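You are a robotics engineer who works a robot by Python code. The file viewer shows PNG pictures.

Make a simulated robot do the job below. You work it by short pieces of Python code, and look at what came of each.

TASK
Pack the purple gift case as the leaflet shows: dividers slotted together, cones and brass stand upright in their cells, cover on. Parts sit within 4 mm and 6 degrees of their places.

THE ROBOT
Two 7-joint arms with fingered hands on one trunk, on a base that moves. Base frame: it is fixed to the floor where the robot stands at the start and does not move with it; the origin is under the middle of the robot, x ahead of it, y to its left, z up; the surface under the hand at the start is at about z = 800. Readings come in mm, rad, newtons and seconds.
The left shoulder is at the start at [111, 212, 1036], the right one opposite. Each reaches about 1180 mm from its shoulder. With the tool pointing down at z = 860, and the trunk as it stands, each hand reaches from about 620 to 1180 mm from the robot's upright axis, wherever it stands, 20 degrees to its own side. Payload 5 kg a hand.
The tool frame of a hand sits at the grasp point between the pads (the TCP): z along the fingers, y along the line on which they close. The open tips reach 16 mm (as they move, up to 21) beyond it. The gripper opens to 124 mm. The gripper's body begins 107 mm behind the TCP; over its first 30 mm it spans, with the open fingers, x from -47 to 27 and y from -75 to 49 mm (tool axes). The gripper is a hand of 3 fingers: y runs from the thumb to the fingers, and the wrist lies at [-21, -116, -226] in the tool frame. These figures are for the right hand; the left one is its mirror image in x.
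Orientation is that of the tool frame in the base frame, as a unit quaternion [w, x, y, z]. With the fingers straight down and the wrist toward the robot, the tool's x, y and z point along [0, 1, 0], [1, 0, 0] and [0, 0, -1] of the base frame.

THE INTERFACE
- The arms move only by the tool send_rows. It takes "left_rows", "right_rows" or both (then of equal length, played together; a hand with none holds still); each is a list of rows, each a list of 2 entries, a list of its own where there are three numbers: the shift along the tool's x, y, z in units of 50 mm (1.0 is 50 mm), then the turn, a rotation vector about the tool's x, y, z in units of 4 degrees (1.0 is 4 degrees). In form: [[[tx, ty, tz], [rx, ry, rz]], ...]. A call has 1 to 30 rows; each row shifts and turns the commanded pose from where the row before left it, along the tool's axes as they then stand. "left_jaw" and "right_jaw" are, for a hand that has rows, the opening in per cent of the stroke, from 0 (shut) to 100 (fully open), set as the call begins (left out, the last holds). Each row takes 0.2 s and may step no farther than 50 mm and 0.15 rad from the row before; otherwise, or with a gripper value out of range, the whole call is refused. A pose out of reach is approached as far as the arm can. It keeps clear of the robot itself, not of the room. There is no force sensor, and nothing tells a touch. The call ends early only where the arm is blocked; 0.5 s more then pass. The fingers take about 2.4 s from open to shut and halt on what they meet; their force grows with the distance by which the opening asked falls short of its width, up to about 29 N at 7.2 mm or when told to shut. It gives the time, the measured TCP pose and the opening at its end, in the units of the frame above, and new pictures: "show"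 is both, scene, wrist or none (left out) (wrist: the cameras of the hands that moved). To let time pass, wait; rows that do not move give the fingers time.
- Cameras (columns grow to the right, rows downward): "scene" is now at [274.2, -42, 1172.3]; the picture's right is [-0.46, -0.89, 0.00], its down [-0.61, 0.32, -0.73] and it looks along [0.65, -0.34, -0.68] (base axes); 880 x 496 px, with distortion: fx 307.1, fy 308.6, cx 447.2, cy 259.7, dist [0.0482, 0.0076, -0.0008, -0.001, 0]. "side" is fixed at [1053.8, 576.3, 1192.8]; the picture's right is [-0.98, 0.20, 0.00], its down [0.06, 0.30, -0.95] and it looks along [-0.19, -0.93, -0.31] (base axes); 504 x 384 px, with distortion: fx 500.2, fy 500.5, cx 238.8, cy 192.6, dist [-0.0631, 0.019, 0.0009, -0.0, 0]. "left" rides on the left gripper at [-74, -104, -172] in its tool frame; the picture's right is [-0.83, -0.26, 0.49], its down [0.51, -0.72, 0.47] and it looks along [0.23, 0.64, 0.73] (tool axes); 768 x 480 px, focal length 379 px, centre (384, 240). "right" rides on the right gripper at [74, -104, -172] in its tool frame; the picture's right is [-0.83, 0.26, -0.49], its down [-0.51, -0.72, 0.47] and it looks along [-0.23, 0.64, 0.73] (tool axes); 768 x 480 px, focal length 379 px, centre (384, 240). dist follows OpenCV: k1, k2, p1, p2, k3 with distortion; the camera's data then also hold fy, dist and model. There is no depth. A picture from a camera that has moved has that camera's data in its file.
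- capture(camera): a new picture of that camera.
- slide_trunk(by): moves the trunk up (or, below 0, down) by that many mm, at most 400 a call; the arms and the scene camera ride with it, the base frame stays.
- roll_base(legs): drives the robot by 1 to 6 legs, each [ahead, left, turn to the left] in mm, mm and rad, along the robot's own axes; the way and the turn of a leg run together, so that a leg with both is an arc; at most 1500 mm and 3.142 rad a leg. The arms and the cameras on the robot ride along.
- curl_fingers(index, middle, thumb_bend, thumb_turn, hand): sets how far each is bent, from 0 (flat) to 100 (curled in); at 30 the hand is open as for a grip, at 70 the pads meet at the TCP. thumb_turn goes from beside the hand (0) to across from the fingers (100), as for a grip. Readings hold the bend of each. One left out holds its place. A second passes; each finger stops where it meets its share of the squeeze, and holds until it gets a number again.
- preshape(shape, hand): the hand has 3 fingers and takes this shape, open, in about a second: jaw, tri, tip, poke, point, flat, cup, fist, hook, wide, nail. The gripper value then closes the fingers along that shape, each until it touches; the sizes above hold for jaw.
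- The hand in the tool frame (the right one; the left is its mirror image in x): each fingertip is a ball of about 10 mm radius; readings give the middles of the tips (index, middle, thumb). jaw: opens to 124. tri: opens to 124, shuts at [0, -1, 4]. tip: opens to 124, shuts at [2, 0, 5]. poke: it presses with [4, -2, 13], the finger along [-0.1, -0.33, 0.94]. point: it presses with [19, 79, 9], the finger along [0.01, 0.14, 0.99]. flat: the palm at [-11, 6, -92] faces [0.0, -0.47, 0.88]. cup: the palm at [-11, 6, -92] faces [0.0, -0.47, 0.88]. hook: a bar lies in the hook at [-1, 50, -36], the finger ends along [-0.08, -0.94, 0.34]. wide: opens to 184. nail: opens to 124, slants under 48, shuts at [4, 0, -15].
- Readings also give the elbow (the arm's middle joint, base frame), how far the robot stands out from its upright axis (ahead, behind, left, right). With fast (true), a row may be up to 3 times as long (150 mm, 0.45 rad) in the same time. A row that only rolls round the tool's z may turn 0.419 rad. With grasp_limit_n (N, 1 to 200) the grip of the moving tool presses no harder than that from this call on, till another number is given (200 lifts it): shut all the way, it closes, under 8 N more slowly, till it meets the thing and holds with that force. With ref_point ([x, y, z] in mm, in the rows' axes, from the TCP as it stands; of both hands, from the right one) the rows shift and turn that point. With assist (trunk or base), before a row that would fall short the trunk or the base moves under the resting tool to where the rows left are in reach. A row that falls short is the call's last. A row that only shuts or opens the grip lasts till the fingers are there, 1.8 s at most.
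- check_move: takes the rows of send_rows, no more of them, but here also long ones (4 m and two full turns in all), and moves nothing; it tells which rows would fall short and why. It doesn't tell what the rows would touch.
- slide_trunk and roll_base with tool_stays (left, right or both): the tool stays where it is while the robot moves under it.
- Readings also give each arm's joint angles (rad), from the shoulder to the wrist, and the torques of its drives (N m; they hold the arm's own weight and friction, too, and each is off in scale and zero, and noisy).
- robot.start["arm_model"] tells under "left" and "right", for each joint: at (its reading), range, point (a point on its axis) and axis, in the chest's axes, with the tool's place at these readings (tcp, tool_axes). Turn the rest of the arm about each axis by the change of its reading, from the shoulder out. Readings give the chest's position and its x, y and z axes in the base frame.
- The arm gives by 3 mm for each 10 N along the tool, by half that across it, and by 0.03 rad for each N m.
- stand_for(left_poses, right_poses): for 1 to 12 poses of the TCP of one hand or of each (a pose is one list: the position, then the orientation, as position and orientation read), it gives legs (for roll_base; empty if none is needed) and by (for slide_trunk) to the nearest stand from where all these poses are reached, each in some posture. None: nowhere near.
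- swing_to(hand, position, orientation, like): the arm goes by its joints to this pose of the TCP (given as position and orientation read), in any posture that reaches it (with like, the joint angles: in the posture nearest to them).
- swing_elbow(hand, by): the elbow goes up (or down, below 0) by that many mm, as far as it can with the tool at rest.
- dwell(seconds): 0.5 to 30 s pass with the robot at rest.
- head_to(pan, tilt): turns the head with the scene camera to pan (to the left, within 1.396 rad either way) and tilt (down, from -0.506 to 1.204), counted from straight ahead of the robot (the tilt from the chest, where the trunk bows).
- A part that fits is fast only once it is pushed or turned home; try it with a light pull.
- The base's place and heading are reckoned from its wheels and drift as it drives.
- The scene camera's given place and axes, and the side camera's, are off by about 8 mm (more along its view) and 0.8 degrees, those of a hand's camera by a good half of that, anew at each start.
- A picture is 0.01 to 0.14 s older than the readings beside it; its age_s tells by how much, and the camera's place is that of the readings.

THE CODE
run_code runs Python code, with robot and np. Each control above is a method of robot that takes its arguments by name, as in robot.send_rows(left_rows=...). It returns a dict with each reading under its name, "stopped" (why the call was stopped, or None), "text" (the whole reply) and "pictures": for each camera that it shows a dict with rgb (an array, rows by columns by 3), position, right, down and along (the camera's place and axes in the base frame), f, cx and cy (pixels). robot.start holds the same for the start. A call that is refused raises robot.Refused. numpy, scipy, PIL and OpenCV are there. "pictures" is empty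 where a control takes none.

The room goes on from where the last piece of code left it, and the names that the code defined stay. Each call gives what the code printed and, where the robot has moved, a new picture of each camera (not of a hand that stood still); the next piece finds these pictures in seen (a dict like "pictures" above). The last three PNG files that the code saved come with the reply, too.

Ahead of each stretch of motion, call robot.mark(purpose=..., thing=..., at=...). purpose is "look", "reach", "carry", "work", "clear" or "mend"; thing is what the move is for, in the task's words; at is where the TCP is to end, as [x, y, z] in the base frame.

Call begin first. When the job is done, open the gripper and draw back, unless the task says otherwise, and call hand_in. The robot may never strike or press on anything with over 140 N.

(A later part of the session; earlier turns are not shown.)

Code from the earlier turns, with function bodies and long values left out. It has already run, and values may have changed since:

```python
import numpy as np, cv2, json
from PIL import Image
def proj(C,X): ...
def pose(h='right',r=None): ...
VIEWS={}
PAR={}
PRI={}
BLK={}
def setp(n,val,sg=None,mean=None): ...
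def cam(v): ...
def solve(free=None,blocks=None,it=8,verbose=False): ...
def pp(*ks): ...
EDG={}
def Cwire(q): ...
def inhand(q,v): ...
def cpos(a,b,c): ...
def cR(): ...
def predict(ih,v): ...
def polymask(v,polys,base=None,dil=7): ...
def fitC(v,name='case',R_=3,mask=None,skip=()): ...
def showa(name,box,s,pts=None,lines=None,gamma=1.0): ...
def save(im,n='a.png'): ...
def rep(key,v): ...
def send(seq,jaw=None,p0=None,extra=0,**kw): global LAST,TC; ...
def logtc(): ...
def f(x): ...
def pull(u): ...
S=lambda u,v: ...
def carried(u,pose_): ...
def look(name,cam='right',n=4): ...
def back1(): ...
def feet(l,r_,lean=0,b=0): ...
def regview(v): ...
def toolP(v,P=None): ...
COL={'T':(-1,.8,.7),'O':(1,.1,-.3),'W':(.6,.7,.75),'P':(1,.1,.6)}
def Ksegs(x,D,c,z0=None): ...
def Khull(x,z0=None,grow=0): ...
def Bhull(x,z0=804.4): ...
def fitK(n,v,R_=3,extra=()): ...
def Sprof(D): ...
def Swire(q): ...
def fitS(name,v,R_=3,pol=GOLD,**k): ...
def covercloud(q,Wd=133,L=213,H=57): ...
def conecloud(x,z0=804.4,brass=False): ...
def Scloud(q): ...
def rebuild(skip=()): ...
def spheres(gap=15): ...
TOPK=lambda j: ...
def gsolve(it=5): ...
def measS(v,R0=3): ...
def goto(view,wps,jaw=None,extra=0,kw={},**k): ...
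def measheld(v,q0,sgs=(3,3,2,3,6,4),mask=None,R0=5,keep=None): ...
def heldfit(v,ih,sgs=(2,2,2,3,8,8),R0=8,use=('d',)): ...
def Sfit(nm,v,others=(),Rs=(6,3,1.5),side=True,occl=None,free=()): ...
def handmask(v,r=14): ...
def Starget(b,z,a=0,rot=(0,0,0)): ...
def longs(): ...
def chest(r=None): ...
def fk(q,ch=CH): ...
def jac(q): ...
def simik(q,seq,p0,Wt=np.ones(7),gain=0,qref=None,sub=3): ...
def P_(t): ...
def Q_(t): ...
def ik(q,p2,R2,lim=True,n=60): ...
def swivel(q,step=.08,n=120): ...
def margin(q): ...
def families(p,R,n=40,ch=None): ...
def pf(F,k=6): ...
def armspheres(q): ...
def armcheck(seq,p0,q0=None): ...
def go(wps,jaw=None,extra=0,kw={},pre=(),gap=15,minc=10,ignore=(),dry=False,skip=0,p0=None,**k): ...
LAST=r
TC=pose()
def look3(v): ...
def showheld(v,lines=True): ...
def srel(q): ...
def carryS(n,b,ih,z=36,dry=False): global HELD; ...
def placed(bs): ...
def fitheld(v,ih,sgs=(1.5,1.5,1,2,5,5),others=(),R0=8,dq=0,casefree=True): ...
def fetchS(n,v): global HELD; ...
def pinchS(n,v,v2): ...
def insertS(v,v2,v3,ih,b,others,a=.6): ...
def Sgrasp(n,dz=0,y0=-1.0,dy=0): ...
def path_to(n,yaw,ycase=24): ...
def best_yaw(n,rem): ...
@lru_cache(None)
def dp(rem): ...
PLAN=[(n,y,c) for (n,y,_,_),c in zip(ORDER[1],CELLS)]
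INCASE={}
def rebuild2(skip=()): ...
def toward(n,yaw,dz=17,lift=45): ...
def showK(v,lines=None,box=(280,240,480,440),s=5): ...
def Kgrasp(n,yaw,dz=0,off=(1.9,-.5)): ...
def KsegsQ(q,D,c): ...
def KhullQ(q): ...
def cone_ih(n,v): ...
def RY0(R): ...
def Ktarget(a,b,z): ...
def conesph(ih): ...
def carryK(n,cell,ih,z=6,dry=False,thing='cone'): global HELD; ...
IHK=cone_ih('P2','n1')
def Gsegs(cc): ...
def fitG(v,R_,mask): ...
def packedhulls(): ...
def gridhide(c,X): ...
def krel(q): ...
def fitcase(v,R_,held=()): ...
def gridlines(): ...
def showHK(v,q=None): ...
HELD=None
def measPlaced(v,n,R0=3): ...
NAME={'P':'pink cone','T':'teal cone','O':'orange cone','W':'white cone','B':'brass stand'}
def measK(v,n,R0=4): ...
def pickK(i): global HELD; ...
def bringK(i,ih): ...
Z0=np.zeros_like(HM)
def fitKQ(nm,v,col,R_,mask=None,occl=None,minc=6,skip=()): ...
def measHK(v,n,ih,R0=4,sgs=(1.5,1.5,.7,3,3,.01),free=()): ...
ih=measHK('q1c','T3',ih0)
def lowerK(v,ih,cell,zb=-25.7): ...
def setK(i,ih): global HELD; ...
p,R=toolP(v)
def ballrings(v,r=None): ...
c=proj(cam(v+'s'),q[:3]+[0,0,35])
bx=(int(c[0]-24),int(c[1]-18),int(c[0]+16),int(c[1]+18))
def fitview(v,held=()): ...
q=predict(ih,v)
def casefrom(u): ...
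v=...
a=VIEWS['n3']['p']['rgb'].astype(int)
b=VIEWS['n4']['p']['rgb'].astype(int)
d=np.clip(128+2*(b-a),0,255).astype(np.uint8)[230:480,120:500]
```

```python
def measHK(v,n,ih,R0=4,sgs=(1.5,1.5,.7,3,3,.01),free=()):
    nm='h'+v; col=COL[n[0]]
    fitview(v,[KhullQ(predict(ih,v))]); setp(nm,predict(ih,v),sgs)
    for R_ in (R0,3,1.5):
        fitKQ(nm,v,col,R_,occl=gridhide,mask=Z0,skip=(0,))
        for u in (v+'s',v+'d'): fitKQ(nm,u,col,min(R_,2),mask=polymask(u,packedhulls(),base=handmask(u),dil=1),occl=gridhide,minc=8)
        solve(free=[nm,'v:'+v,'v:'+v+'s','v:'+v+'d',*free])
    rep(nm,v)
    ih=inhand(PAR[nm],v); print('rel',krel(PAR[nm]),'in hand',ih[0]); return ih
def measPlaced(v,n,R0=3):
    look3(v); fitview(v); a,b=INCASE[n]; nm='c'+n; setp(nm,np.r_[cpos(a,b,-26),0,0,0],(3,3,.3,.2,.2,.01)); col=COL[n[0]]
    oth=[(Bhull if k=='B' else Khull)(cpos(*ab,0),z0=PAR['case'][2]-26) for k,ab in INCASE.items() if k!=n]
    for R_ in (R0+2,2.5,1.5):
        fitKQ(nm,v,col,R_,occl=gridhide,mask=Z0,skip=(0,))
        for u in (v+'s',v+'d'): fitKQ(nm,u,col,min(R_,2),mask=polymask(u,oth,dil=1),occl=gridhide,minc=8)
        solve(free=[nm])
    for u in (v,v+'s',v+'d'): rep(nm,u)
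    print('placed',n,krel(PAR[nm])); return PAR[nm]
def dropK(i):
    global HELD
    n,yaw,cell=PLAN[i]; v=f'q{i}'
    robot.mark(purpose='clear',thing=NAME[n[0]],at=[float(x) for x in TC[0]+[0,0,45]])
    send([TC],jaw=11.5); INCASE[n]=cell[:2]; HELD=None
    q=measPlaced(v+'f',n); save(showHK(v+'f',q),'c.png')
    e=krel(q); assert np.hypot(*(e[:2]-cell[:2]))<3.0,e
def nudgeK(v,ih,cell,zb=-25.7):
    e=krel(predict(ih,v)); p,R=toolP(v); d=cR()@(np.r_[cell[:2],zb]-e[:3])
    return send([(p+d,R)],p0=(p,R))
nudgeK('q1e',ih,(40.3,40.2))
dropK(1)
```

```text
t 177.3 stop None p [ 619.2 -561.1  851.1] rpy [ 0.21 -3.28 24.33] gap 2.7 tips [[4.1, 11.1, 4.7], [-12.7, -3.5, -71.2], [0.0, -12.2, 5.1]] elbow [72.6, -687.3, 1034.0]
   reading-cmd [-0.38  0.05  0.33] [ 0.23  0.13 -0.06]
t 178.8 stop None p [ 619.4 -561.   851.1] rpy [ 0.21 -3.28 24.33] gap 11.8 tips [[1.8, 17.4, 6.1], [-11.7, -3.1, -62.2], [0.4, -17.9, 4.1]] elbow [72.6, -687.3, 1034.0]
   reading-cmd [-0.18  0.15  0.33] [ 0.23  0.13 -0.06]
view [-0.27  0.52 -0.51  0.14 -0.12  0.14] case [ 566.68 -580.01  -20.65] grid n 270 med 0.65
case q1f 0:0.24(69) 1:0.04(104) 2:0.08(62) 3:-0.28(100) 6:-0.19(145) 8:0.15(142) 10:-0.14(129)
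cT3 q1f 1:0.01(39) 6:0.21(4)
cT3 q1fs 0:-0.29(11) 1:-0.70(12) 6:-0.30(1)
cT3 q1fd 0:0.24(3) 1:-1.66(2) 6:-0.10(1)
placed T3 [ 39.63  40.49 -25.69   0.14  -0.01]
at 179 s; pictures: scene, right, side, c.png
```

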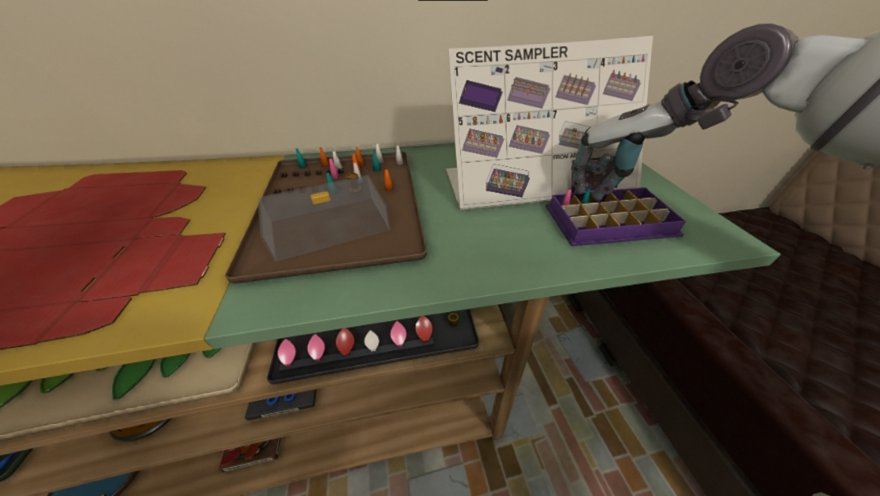

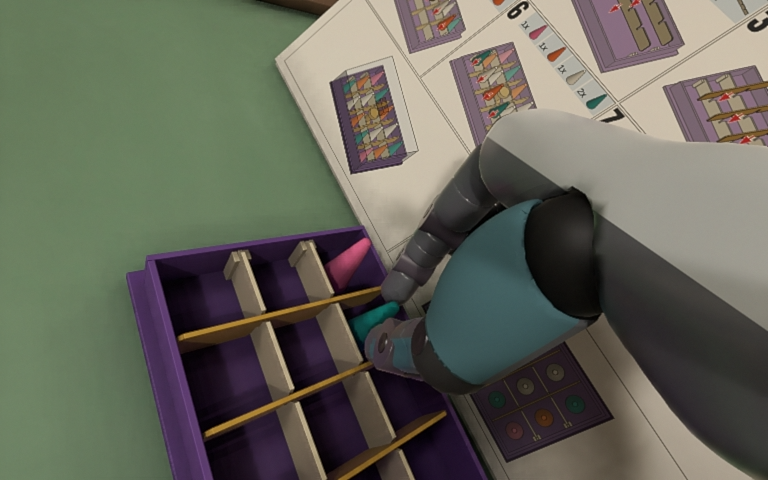

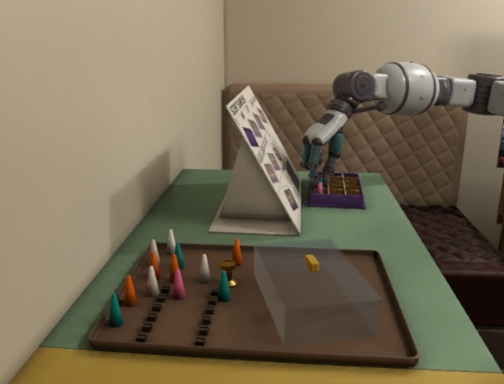

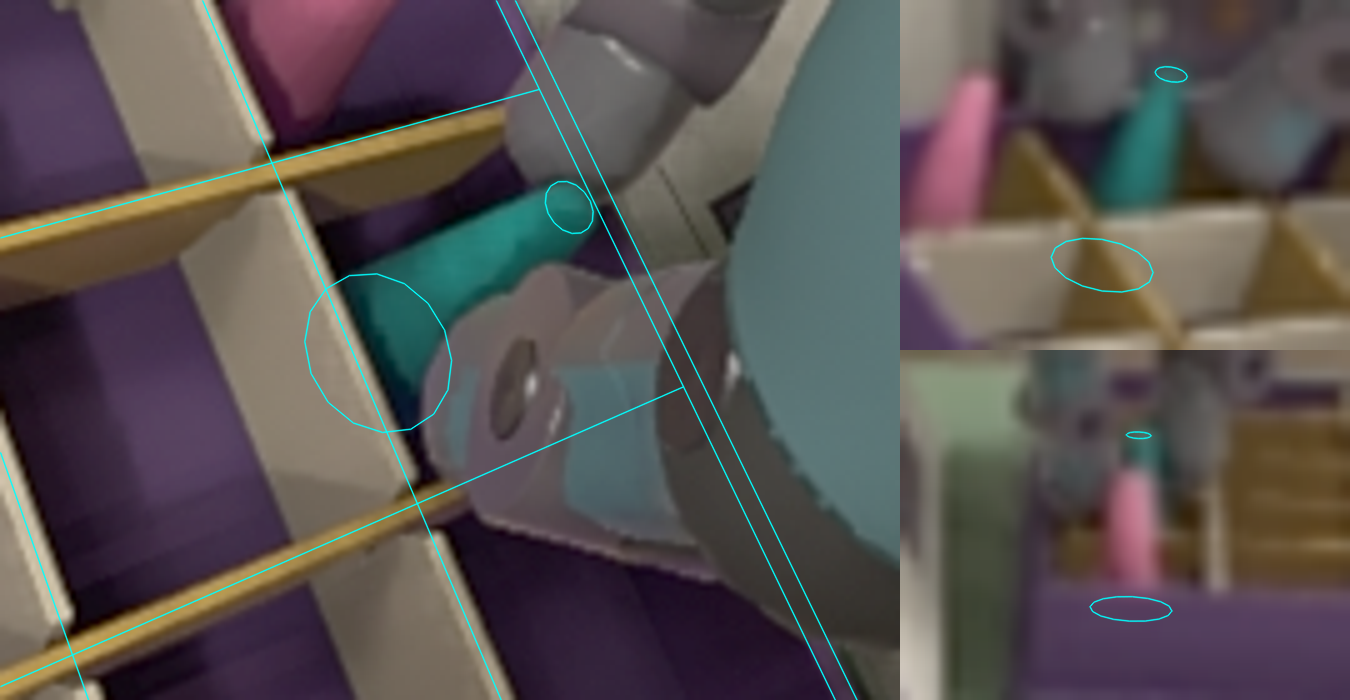

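```python
ZG=848.0
def pickK(i):
    global HELD
    n,yaw,cell=PLAN[i]; HELD=None; rebuild2(skip=(n,)); v=f'q{i}'
    wps=toward(n,yaw)
    robot.mark(purpose='reach',thing=NAME[n[0]],at=[float(x) for x in Kgrasp(n,yaw)[0]])
    go(wps,skip=2,gap=20,minc=8); logtc()
    e=measK(v+'a',n)
    if not np.abs(e-[1.9,-.5,12.8]).max()<4.5: save(showK(v+'a'),'a.png'); raise AssertionError(e)
    goto(v+'a',[Kgrasp(n,yaw)],jaw=15,v=12,acc=8)
    r=send([TC],jaw=0,grasp_limit_n=8)
    e=measK(v+'b',n); save(showK(v+'b',s=3.5),'a.png')
    assert np.abs(e-[1.9,-1,-4.2]).max()<3 and 1.5<r['right_finger_gap']<9, (e,r['right_finger_gap'])
    return cone_ih(n,v+'b')
def setK(i,ih):
    n,yaw,cell=PLAN[i]; v=f'q{i}'
    lowerK(v+'c',ih,cell)
    look3(v+'e'); m,k=fitview(v+'e',[KhullQ(predict(ih,v+'e'))])
    e=krel(predict(ih,v+'e')); print('down at',e); d=np.hypot(*(e[:2]-cell[:2]))
    if m>.85 or d>4 or e[2]>-22.5:
        save(showHK(v+'e',predict(ih,v+'e')),'c.png'); raise AssertionError((m,k,e))
    if d>2.1 or e[2]>-24: nudgeK(v+'e',ih,cell)
    dropK(i)
def cycle(i):
    global IHK
    IHK=pickK(i); IHK=bringK(i,IHK); setK(i,IHK)
cycle(2)
```

```text
rows 22 {'leaflet': 56, 'case': 41, 'cover': 52, 'cones': 25, 'packed': 20, 'wall': 35} 
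 arm {'near': 'leaflet', 'clear': 122, 'margin': 0.32, 'err': 0.0, 'dq': 0.23, 'elbow_z': 1039, 'q': array([ 2.28,  0.23, -1.5 ,  0.8 ,  0.97, -1.36,  1.13])}
t 183.7 stop None p [1086.4 -116.4  866.7] rpy [  0.16   0.04 -29.9 ] gap 11.9 tips [[1.8, 17.4, 6.1], [-12.0, -4.2, -56.7], [0.4, -17.9, 4.1]] elbow [587.2, -284.3, 1057.9]
   reading-cmd [0.86 2.3  1.7 ] [ 0.16 -0.04  0.1 ]
   q [2.288, 0.225, -1.513, 0.791, 0.979, -1.351, 1.131]
v:q2a [-0.37 -0.86  2.02  0.15 -0.05 -0.28] ± [0.05 0.04 0.1  0.03 0.05 0.01]
kO1 [1085.93 -116.54] ± [0.05 0.1 ]
kO1 q2a 0:0.35(2) 1:0.15(17) 3:-1.19(3) 4:0.20(4) 5:0.48(4)
tip in tool [ 0.66 -0.37 15.05]
t 185.0 stop None p [1086.4 -118.3  845.8] rpy [ -0.3    0.17 -29.84] gap 15.2 tips [[1.5, 19.4, 6.1], [-12.0, -4.2, -56.7], [0.1, -19.4, 4.6]] elbow [583.8, -285.4, 1048.8]
   reading-cmd [ 1.31  1.38 -0.33] [0.18 0.32 0.01]
t 186.3 stop None p [1086.4 -118.5  845.8] rpy [ -0.3    0.17 -29.84] gap 2.8 tips [[4.4, 11.6, 6.3], [-12.5, -3.4, -64.1], [0.1, -13.3, 3.2]] elbow [583.8, -285.4, 1048.8]
   reading-cmd [ 1.31  1.18 -0.33] [0.18 0.32 0.01]
v:q2b [-0.32  1.13  0.24  0.09 -0.1  -0.24] ± [0.04 0.04 0.08 0.03 0.05 0.01]
kO1 [1085.67 -115.63] ± [0.06 0.1 ]
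kO1 q2b 1:0.23(19) 3:-1.33(4) 4:0.20(5) 5:0.77(4)
tip in tool [ 2.99 -1.48 -4.86]
rows 23 {'leaflet': 51, 'case': 14, 'cover': 30, 'cones': 22, 'packed': 24, 'wall': 35} 
 arm {'near': 'cover', 'clear': 124, 'margin': 0.3, 'err': 0.0, 'dq': 0.22, 'elbow_z': 1038, 'q': array([ 2.29,  1.72, -1.46,  1.87,  1.8 , -1.1 , -0.31])}
t 191.5 stop None p [ 606.6 -596.4  878.9] rpy [-0.1  -0.06 24.34] gap 0.6 tips [[4.4, 11.6, 6.3], [-12.3, -1.9, -71.5], [0.5, -12.0, 4.0]] elbow [73.0, -689.6, 1037.8]
   reading-cmd [-0.08 -0.16 -0.21] [ 0.04 -0.07 -0.02]
   q [2.257, 1.726, -1.433, 1.869, 1.798, -1.093, -0.312]
view [-0.3   0.99  0.16  0.14  0.    0.16] case [ 566.68 -580.01  -20.65] grid n 362 med 0.44
case q2c 0:0.24(114) 1:0.02(95) 2:0.19(114) 3:-0.18(92) 6:-0.16(147) 8:0.19(145) 10:-0.15(137)
hq2c q2c 1:0.23(40) 2:-0.14(6) 3:-0.02(7) 4:0.19(7) 5:0.11(6) 6:0.04(4)
rel [37.85  1.89  3.96  2.76  1.08] in hand [ 3.67 -0.99 41.51]
t 192.8 stop None p [ 605.6 -597.1  849.1] rpy [-1.02 -2.02 24.35] gap 0.6 tips [[4.4, 11.6, 6.3], [-12.3, -1.9, -71.5], [0.5, -12.0, 4.0]] elbow [60.1, -688.5, 1035.5]
   reading-cmd [-0.76  1.67 -0.36] [ 0.01  0.1  -0.01]
view [ 0.43  0.46 -0.02  0.05 -0.14  0.01] case [ 566.68 -580.01  -20.65] grid n 368 med 0.57
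case q2e 0:0.04(96) 1:0.04(102) 2:0.13(83) 3:-0.27(99) 6:-0.16(174) 8:0.15(171) 10:-0.22(158)
down at [ 40.7    0.51 -25.2    0.6    0.18]
t 194.3 stop None p [ 605.4 -597.1  849.2] rpy [-1.02 -2.02 24.35] gap 17.1 tips [[1.5, 18.3, 5.5], [-11.6, -6.1, -59.7], [0.2, -17.5, 3.0]] elbow [60.9, -688.2, 1036.9]
   reading-cmd [-0.96  1.67 -0.26] [ 0.01  0.1  -0.01]
view [ 0.37  0.54 -0.4   0.06 -0.13  0.01] case [ 566.68 -580.02  -20.65] grid n 363 med 0.52
case q2f 0:0.00(92) 1:0.06(102) 2:0.09(77) 3:-0.27(99) 6:-0.16(174) 8:0.14(171) 10:-0.22(159)
cO1 q2f 1:0.05(40) 6:0.33(4)
cO1 q2fs 0:-0.02(12) 1:-0.60(12) 6:-0.16(1)
cO1 q2fd 0:0.13(3) 1:-1.73(5) 6:-0.35(1)
placed O1 [ 40.92   0.55 -25.31   0.21  -0.06]
at 194 s; pictures: scene, right, side, a.png, b.png, c.png
```

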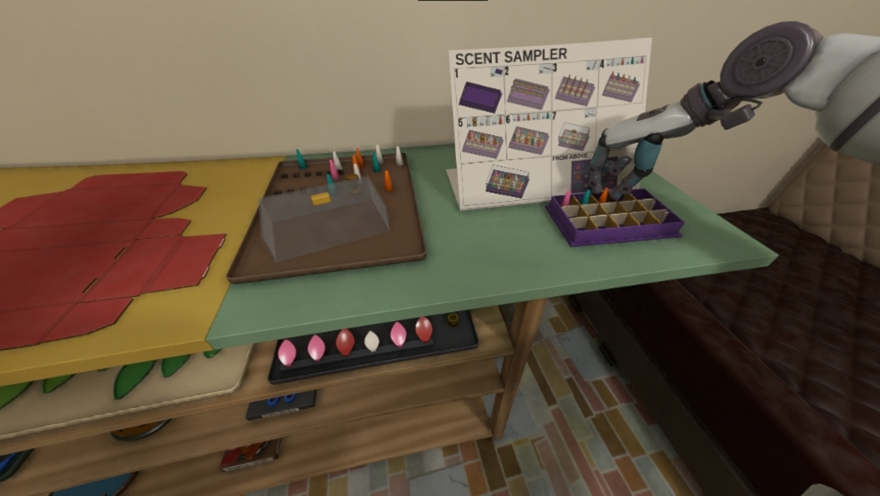

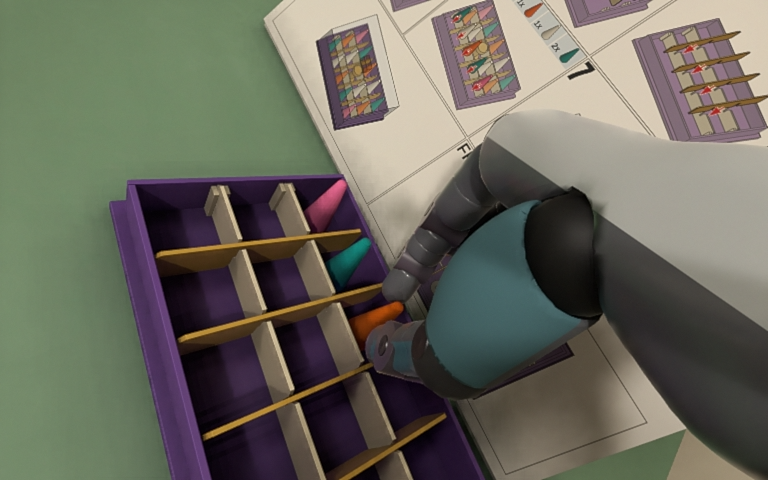

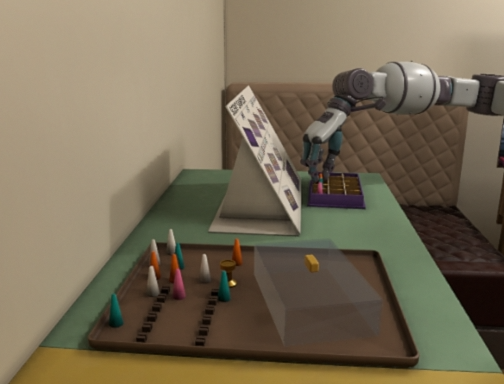

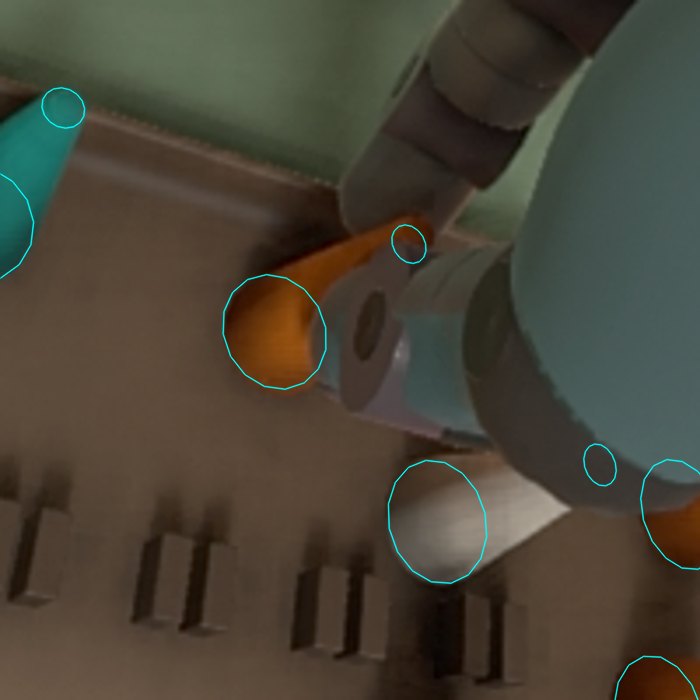

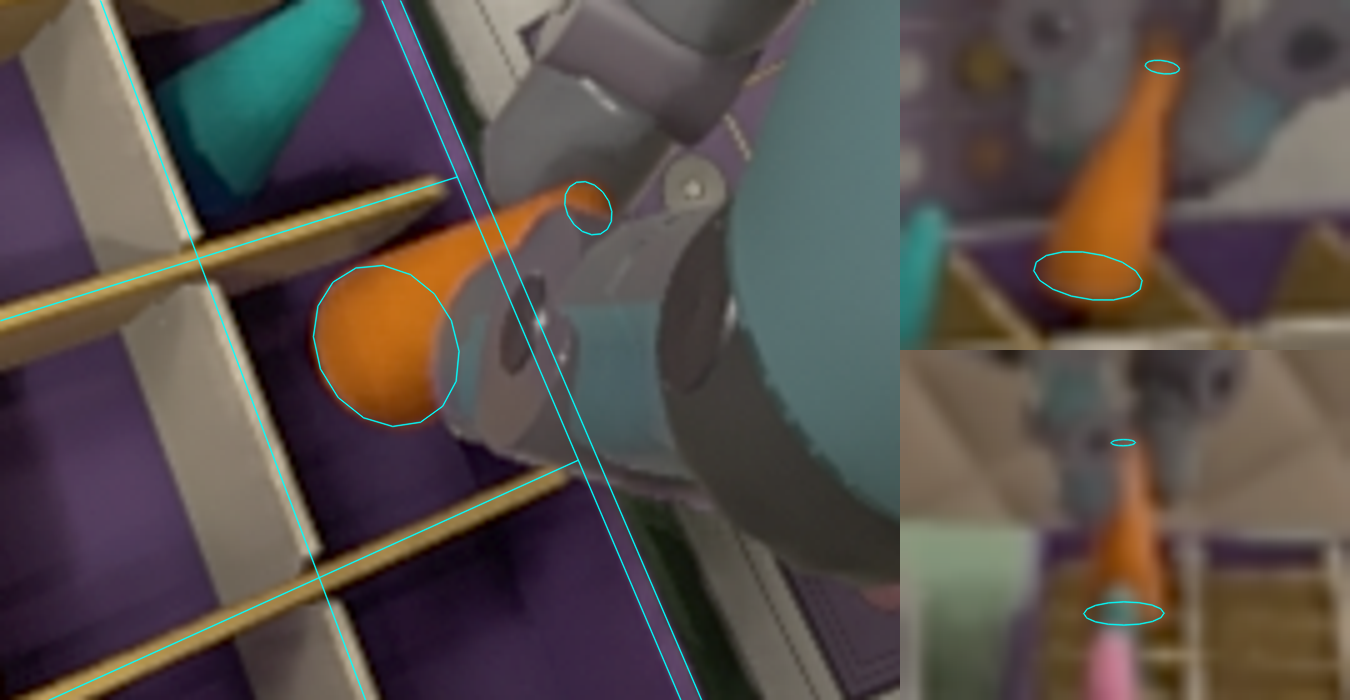

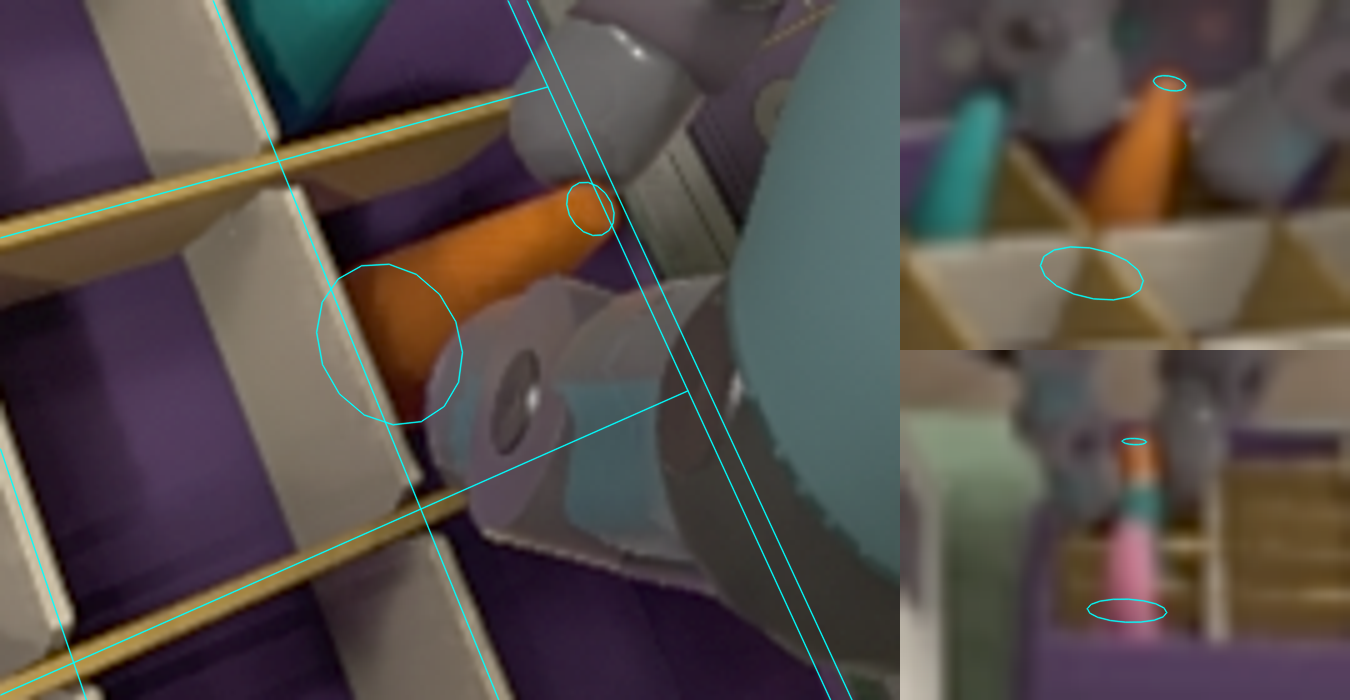

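```python
def pickK(i):
    global HELD
    n,yaw,cell=PLAN[i]; HELD=None; rebuild2(skip=(n,)); v=f'q{i}'
    wps=toward(n,yaw)
    robot.mark(purpose='reach',thing=NAME[n[0]],at=[float(x) for x in Kgrasp(n,yaw)[0]])
    go(wps,skip=2,gap=18,minc=7); logtc()
    e=measK(v+'a',n)
    if not np.abs(e-[1.9,-.5,12.8]).max()<4.5: save(showK(v+'a'),'a.png'); raise AssertionError(e)
    goto(v+'a',[Kgrasp(n,yaw)],jaw=15,v=12,acc=8)
    r=send([TC],jaw=0,grasp_limit_n=8)
    e=measK(v+'b',n); save(showK(v+'b',s=3.5),'a.png')
    t=np.array(r['right_fingertips']); g=t[0,1]-t[2,1]
    assert np.abs(e-[1.9,-1,-4.2]).max()<3 and 20<g<29, (e,g)
    return cone_ih(n,v+'b')
cycle(3)
```

```text
rows 20 {'leaflet': 56, 'case': 38, 'cover': 49, 'cones': 16, 'packed': 18, 'wall': 131} 
 arm {'near': 'leaflet', 'clear': 49, 'margin': 0.41, 'err': 0.0, 'dq': 0.13, 'elbow_z': 1035, 'q': array([ 2.26,  0.68, -1.48,  1.33,  1.47, -1.03,  0.15])}
t 198.8 stop None p [ 966.1 -170.5  864.5] rpy [ 0.1   0.06 30.  ] gap 16.2 tips [[1.9, 15.9, 4.9], [-12.8, -4.4, -57.1], [0.2, -17.5, 3.0]] elbow [506.8, -484.1, 1045.0]
   reading-cmd [ 1.19 -0.27 -0.5 ] [ 0.06  0.1  -0.  ]
   q [2.255, 0.677, -1.47, 1.325, 1.466, -1.037, 0.145]
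v:q3a [-1.1  -0.33  0.13  0.17  0.16 -0.11] ± [0.05 0.06 0.1  0.04 0.05 0.02]
kW4 [ 963.53 -168.97] ± [0.07 0.06]
kW4 q3a 0:0.66(3) 1:0.14(21) 2:0.11(1) 3:0.02(3) 4:-0.02(4) 5:0.21(4)
tip in tool [ 1.98 -0.86 13.99]
t 199.8 stop None p [ 964.1 -170.1  846.9] rpy [-0.44 -0.39 29.84] gap 19.6 tips [[1.9, 19.5, 5.1], [-12.8, -4.4, -57.1], [0.2, -19.8, 3.2]] elbow [503.7, -486.8, 1036.3]
   reading-cmd [-0.59  0.3   0.06] [-0.03 -0.29 -0.26]
t 201.3 stop None p [ 964.2 -170.   847.1] rpy [-0.34 -0.33 30.  ] gap 6.4 tips [[2.9, 9.8, 4.9], [-12.7, -3.8, -62.9], [-0.6, -13.3, 3.3]] elbow [503.7, -486.8, 1036.3]
   reading-cmd [-0.49  0.4   0.26] [ 0.02 -0.19 -0.11]
v:q3b [-0.34  0.78  0.94  0.14  0.08 -0.05] ± [0.04 0.05 0.08 0.03 0.04 0.02]
kW4 [ 962.29 -169.53] ± [0.07 0.07]
kW4 q3b 1:0.20(18) 3:-0.35(3) 4:0.08(5) 5:0.78(4)
tip in tool [ 1.77 -1.7  -3.73]
rows 21 {'leaflet': 53, 'case': 14, 'cover': 28, 'cones': 10, 'packed': 24, 'wall': 132} 
 arm {'near': 'leaflet', 'clear': 44, 'margin': 0.4, 'err': 0.0, 'dq': 0.13, 'elbow_z': 1036, 'q': array([ 2.31,  1.76, -1.48,  1.81,  1.84, -1.12, -0.41])}
t 206.0 stop None p [ 590.2 -632.2  881.2] rpy [ 0.   0.  24.5] gap 5.9 tips [[2.1, 10.6, 4.6], [-13.0, -1.9, -70.8], [-0.6, -13.3, 3.3]] elbow [57.4, -689.3, 1035.5]
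   reading-cmd [-2.09  0.27  0.98] [0.06 0.23 0.14]
   q [2.34, 1.754, -1.503, 1.812, 1.833, -1.131, -0.405]
view [ 0.42  0.93 -0.53  0.06  0.04  0.16] case [ 566.68 -580.02  -20.65] grid n 409 med 0.44
case q3c 0:0.34(110) 1:0.01(92) 2:0.11(109) 3:-0.14(85) 6:-0.08(167) 8:0.17(164) 9:0.00(58) 10:-0.05(155)
hq3c q3c 1:0.27(40) 2:-0.11(6) 3:-0.03(7) 4:0.08(7) 5:0.24(6) 6:0.05(4)
rel [ 38.37 -38.57   5.15   2.73   1.46] in hand [ 1.56 -1.4  42.87]
t 207.3 stop None p [ 591.9 -635.   848.9] rpy [-0.86 -2.47 24.2 ] gap 4.6 tips [[2.1, 10.6, 4.6], [-13.0, -1.9, -70.8], [0.7, -12.2, 3.0]] elbow [43.4, -688.9, 1033.8]
   reading-cmd [ 0.38 -0.46 -0.65] [ 0.02  0.02 -0.17]
view [-1.01  0.43 -0.18 -0.05 -0.01  0.1 ] case [ 566.68 -580.02  -20.65] grid n 414 med 0.49
case q3e 0:0.14(86) 1:0.03(93) 2:0.02(72) 3:-0.22(89) 6:-0.10(192) 8:0.11(189) 9:-0.09(69) 10:-0.21(177)
down at [ 40.57 -40.88 -25.45   0.39   0.21]
t 208.8 stop None p [ 590.6 -633.7  849.1] rpy [-0.86 -2.47 24.2 ] gap 14.4 tips [[3.2, 17.2, 4.9], [-13.1, -5.1, -62.9], [-0.2, -17.6, 3.3]] elbow [43.4, -688.9, 1033.8]
   reading-cmd [-0.92  0.84 -0.45] [ 0.02  0.02 -0.17]
view [-1.08  1.81  0.98  0.03 -0.14  0.08] case [ 566.68 -580.02  -20.65] grid n 406 med 0.45
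case q3f 0:0.12(87) 1:0.02(93) 2:0.04(67) 3:-0.21(89) 6:-0.09(192) 8:0.12(190) 9:-0.13(70) 10:-0.23(178)
cW4 q3f 1:0.04(40) 6:0.49(4)
cW4 q3fs 0:-0.02(11) 1:-0.46(13) 6:-0.88(1)
cW4 q3fd 0:-0.04(7) 1:-1.59(8)
placed W4 [ 40.42 -40.62 -25.01   0.24  -0.08]
at 209 s; pictures: scene, right, side, a.png, b.png, c.png
```

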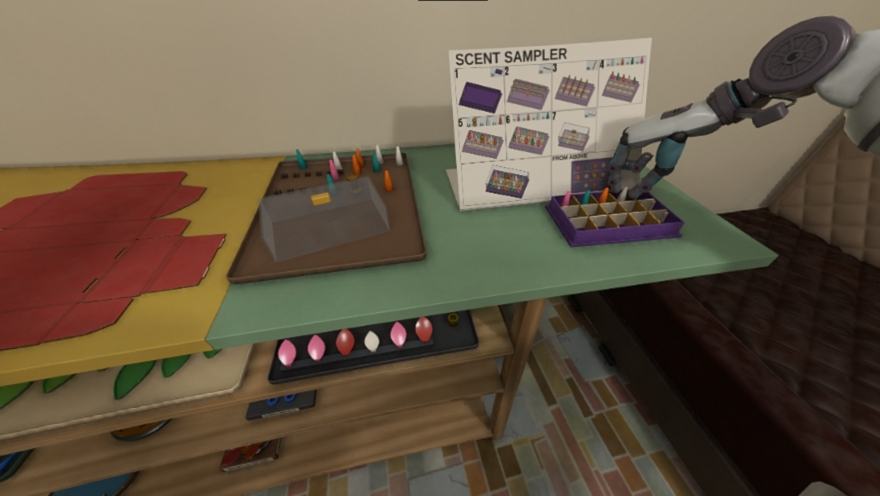

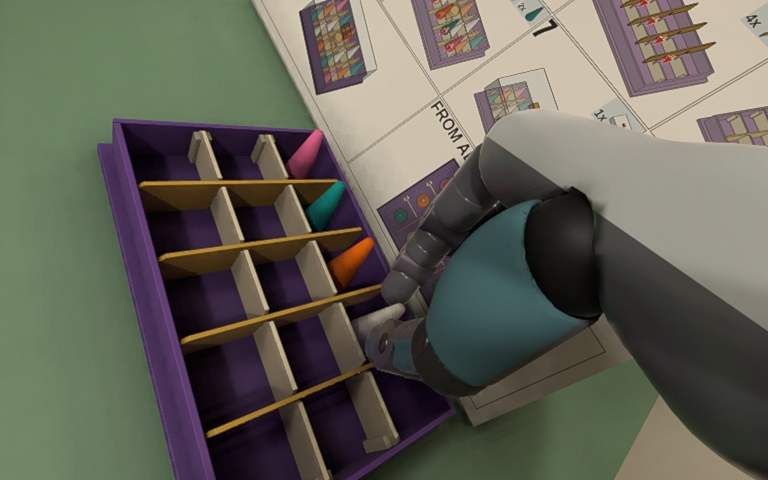

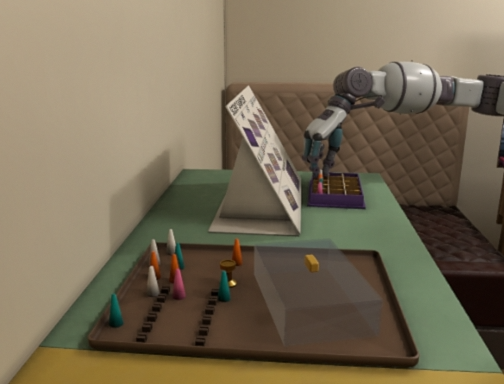

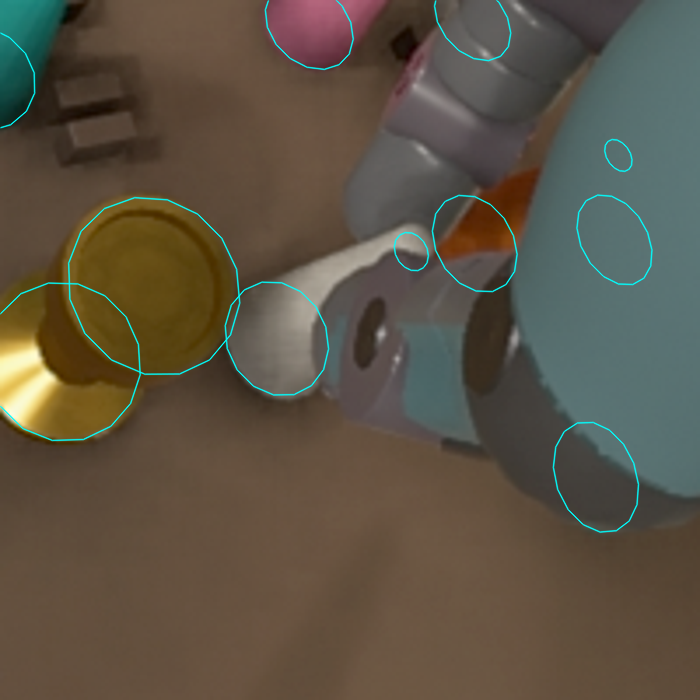

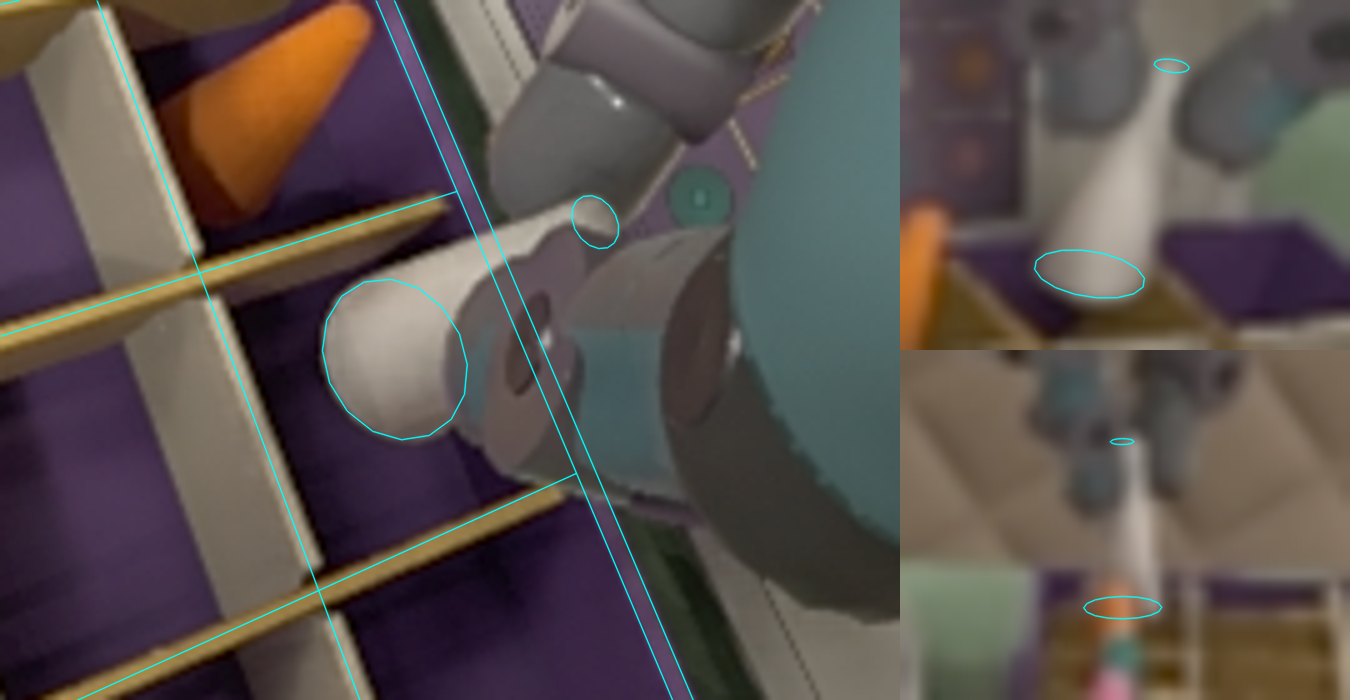

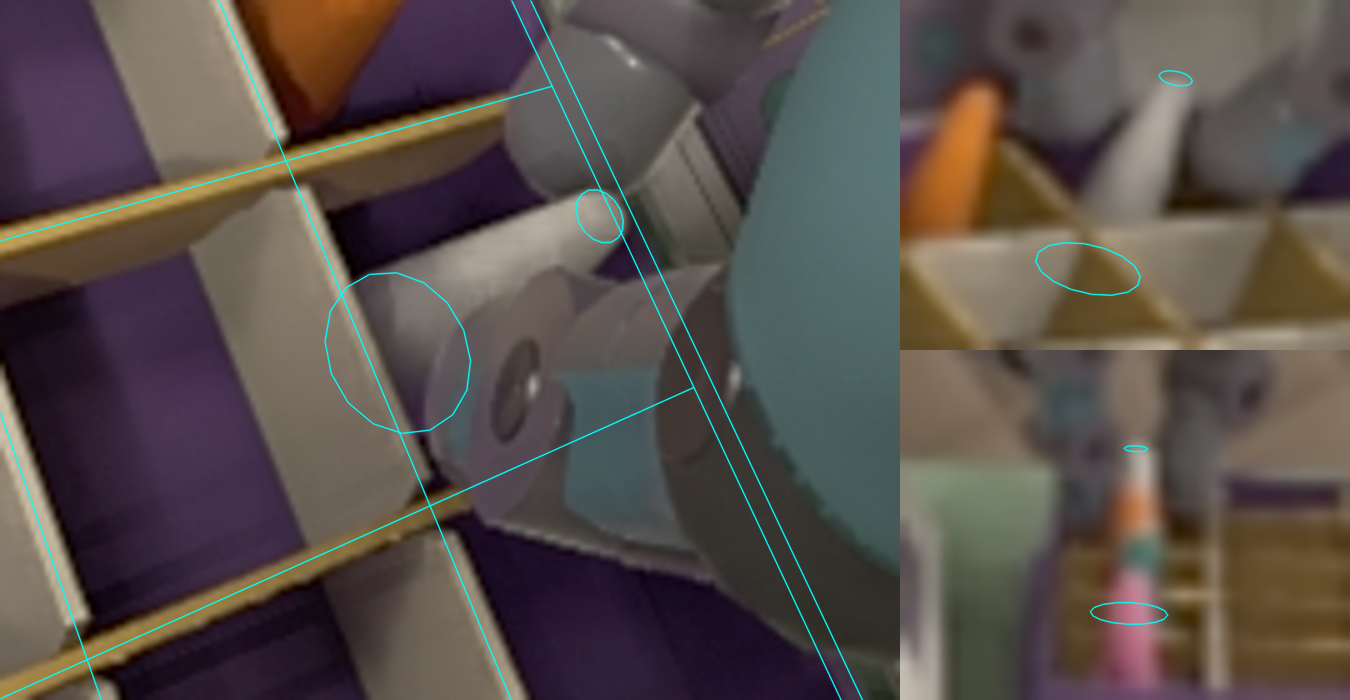

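```python
cycle(4)
```

```text
rows 21 {'leaflet': 59, 'case': 39, 'cover': 27, 'cones': 20, 'packed': 18, 'wall': 171} 
 arm {'near': 'leaflet', 'clear': 79, 'margin': 0.41, 'err': 0.0, 'dq': 0.11, 'elbow_z': 1033, 'q': array([ 2.27,  0.63, -1.5 ,  1.41,  1.4 , -1.04,  0.3 ])}
t 213.5 stop None p [ 945.3 -104.2  866.3] rpy [ 0.11 -0.2  30.15] gap 15.0 tips [[3.2, 17.2, 4.9], [-12.6, -3.9, -57.0], [-0.2, -17.6, 3.3]] elbow [516.7, -465.4, 1051.4]
   reading-cmd [ 0.67 -0.29  1.3 ] [ 0.2  -0.11  0.16]
   q [2.278, 0.632, -1.497, 1.41, 1.407, -1.04, 0.295]
v:q4a [-1.07 -0.32  0.85  0.    0.11 -0.17] ± [0.23 0.18 0.32 0.08 0.11 0.06]
kT4 [ 943.11 -102.67] ± [0.2  0.17]
kT4 q4a 0:0.33(2) 1:-0.05(22) 2:-0.17(4) 3:0.27(4) 4:0.08(4) 5:-0.85(4)
tip in tool [ 2.15 -0.12 13.69]
t 214.4 stop None p [ 944.5 -104.   848.1] rpy [ 0.11 -0.2  30.15] gap 19.3 tips [[2.0, 19.0, 4.8], [-12.6, -3.9, -57.0], [0.4, -19.9, 3.2]] elbow [515.8, -465.1, 1039.2]
   reading-cmd [-0.43 -0.46  0.71] [0.3  0.07 0.15]
t 215.9 stop None p [ 944.4 -103.9  848.3] rpy [ 0.11 -0.2  30.15] gap 5.6 tips [[3.1, 10.1, 5.2], [-13.2, -4.3, -63.2], [0.3, -11.7, 2.9]] elbow [515.8, -465.1, 1039.2]
   reading-cmd [-0.53 -0.36  0.91] [0.3  0.07 0.15]
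v:q4b [-1.04 -1.08 -0.07  0.1   0.1  -0.16] ± [0.21 0.14 0.31 0.09 0.11 0.06]
kT4 [ 941.96 -103.06] ± [0.2  0.14]
kT4 q4b 1:0.29(18) 2:-0.69(3) 3:-0.00(5) 4:0.30(5) 5:0.13(4)
tip in tool [ 1.94 -1.22 -3.27]
rows 22 {'leaflet': 54, 'case': 14, 'cover': 25, 'cones': 17, 'packed': 24, 'wall': 171} 
 arm {'near': 'leaflet', 'clear': 74, 'margin': 0.4, 'err': 0.0, 'dq': 0.11, 'elbow_z': 1033, 'q': array([ 2.33,  1.78, -1.49,  1.74,  1.88, -1.16, -0.5 ])}
t 221.0 stop None p [ 577.8 -670.4  880. ] rpy [ 0.19  0.12 24.24] gap 2.9 tips [[2.9, 9.8, 5.4], [-11.9, -3.3, -70.3], [0.4, -10.2, 3.0]] elbow [46.7, -686.4, 1035.4]
   reading-cmd [-0.   -0.17 -0.62] [-0.09  0.12 -0.11]
   q [2.304, 1.778, -1.464, 1.744, 1.885, -1.155, -0.496]
view [ 0.13  0.54 -0.27  0.03 -0.09  0.12] case [ 566.68 -580.02  -20.65] grid n 381 med 0.43
case q4c 0:0.34(107) 1:0.03(83) 2:0.13(106) 3:-0.13(78) 6:-0.07(173) 7:-0.06(98) 8:0.15(170) 9:0.20(92) 10:-0.18(172) 11:0.25(112)
hq4c q4c 1:0.23(36) 2:-0.40(6) 3:0.04(7) 4:0.23(7) 5:-0.08(4) 6:0.13(3)
rel [ 38.33 -79.71   3.52   3.82   2.24] in hand [ 2.21 -1.65 43.39]
t 222.2 stop None p [ 575.7 -671.9  850.2] rpy [-0.49 -3.46 24.19] gap 2.9 tips [[2.9, 9.8, 5.4], [-11.9, -3.3, -70.3], [0.4, -10.2, 3.0]] elbow [26.9, -683.0, 1031.2]
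   reading-cmd [-0.98 -0.38 -1.17] [ 0.18  0.   -0.18]
view [-1.45  1.66 -0.24 -0.01 -0.1   0.1 ] case [ 566.68 -580.02  -20.65] grid n 392 med 0.46
case q4e 0:0.18(95) 1:0.19(88) 2:0.05(78) 3:-0.15(84) 6:-0.02(191) 7:-0.38(68) 8:0.07(185) 9:0.03(76) 10:-0.26(189) 11:0.26(116)
down at [ 39.79 -80.01 -24.94   0.71   0.4 ]
t 223.7 stop None p [ 575.6 -671.9  850.2] rpy [-0.49 -3.46 24.19] gap 15.2 tips [[2.0, 17.2, 4.7], [-12.5, -3.8, -61.9], [1.4, -18.2, 2.9]] elbow [26.9, -683.0, 1031.2]
   reading-cmd [-1.08 -0.38 -1.17] [ 0.18  0.   -0.18]
view [-1.46  1.59 -0.61  0.01 -0.11  0.1 ] case [ 566.68 -580.02  -20.65] grid n 389 med 0.45
case q4f 0:0.14(93) 1:0.12(88) 2:0.01(80) 3:-0.17(83) 6:-0.01(191) 7:-0.38(56) 8:0.07(185) 9:0.07(77) 10:-0.27(189) 11:0.35(110)
cT4 q4f 1:0.06(40) 6:0.16(4)
cT4 q4fs 0:-0.01(11) 1:-0.76(13) 6:-0.55(1)
cT4 q4fd 0:-0.28(4) 1:-1.63(3)
placed T4 [ 39.49 -79.98 -25.36   0.18  -0.04]
at 224 s; pictures: scene, right, side, a.png, b.png, c.png
```

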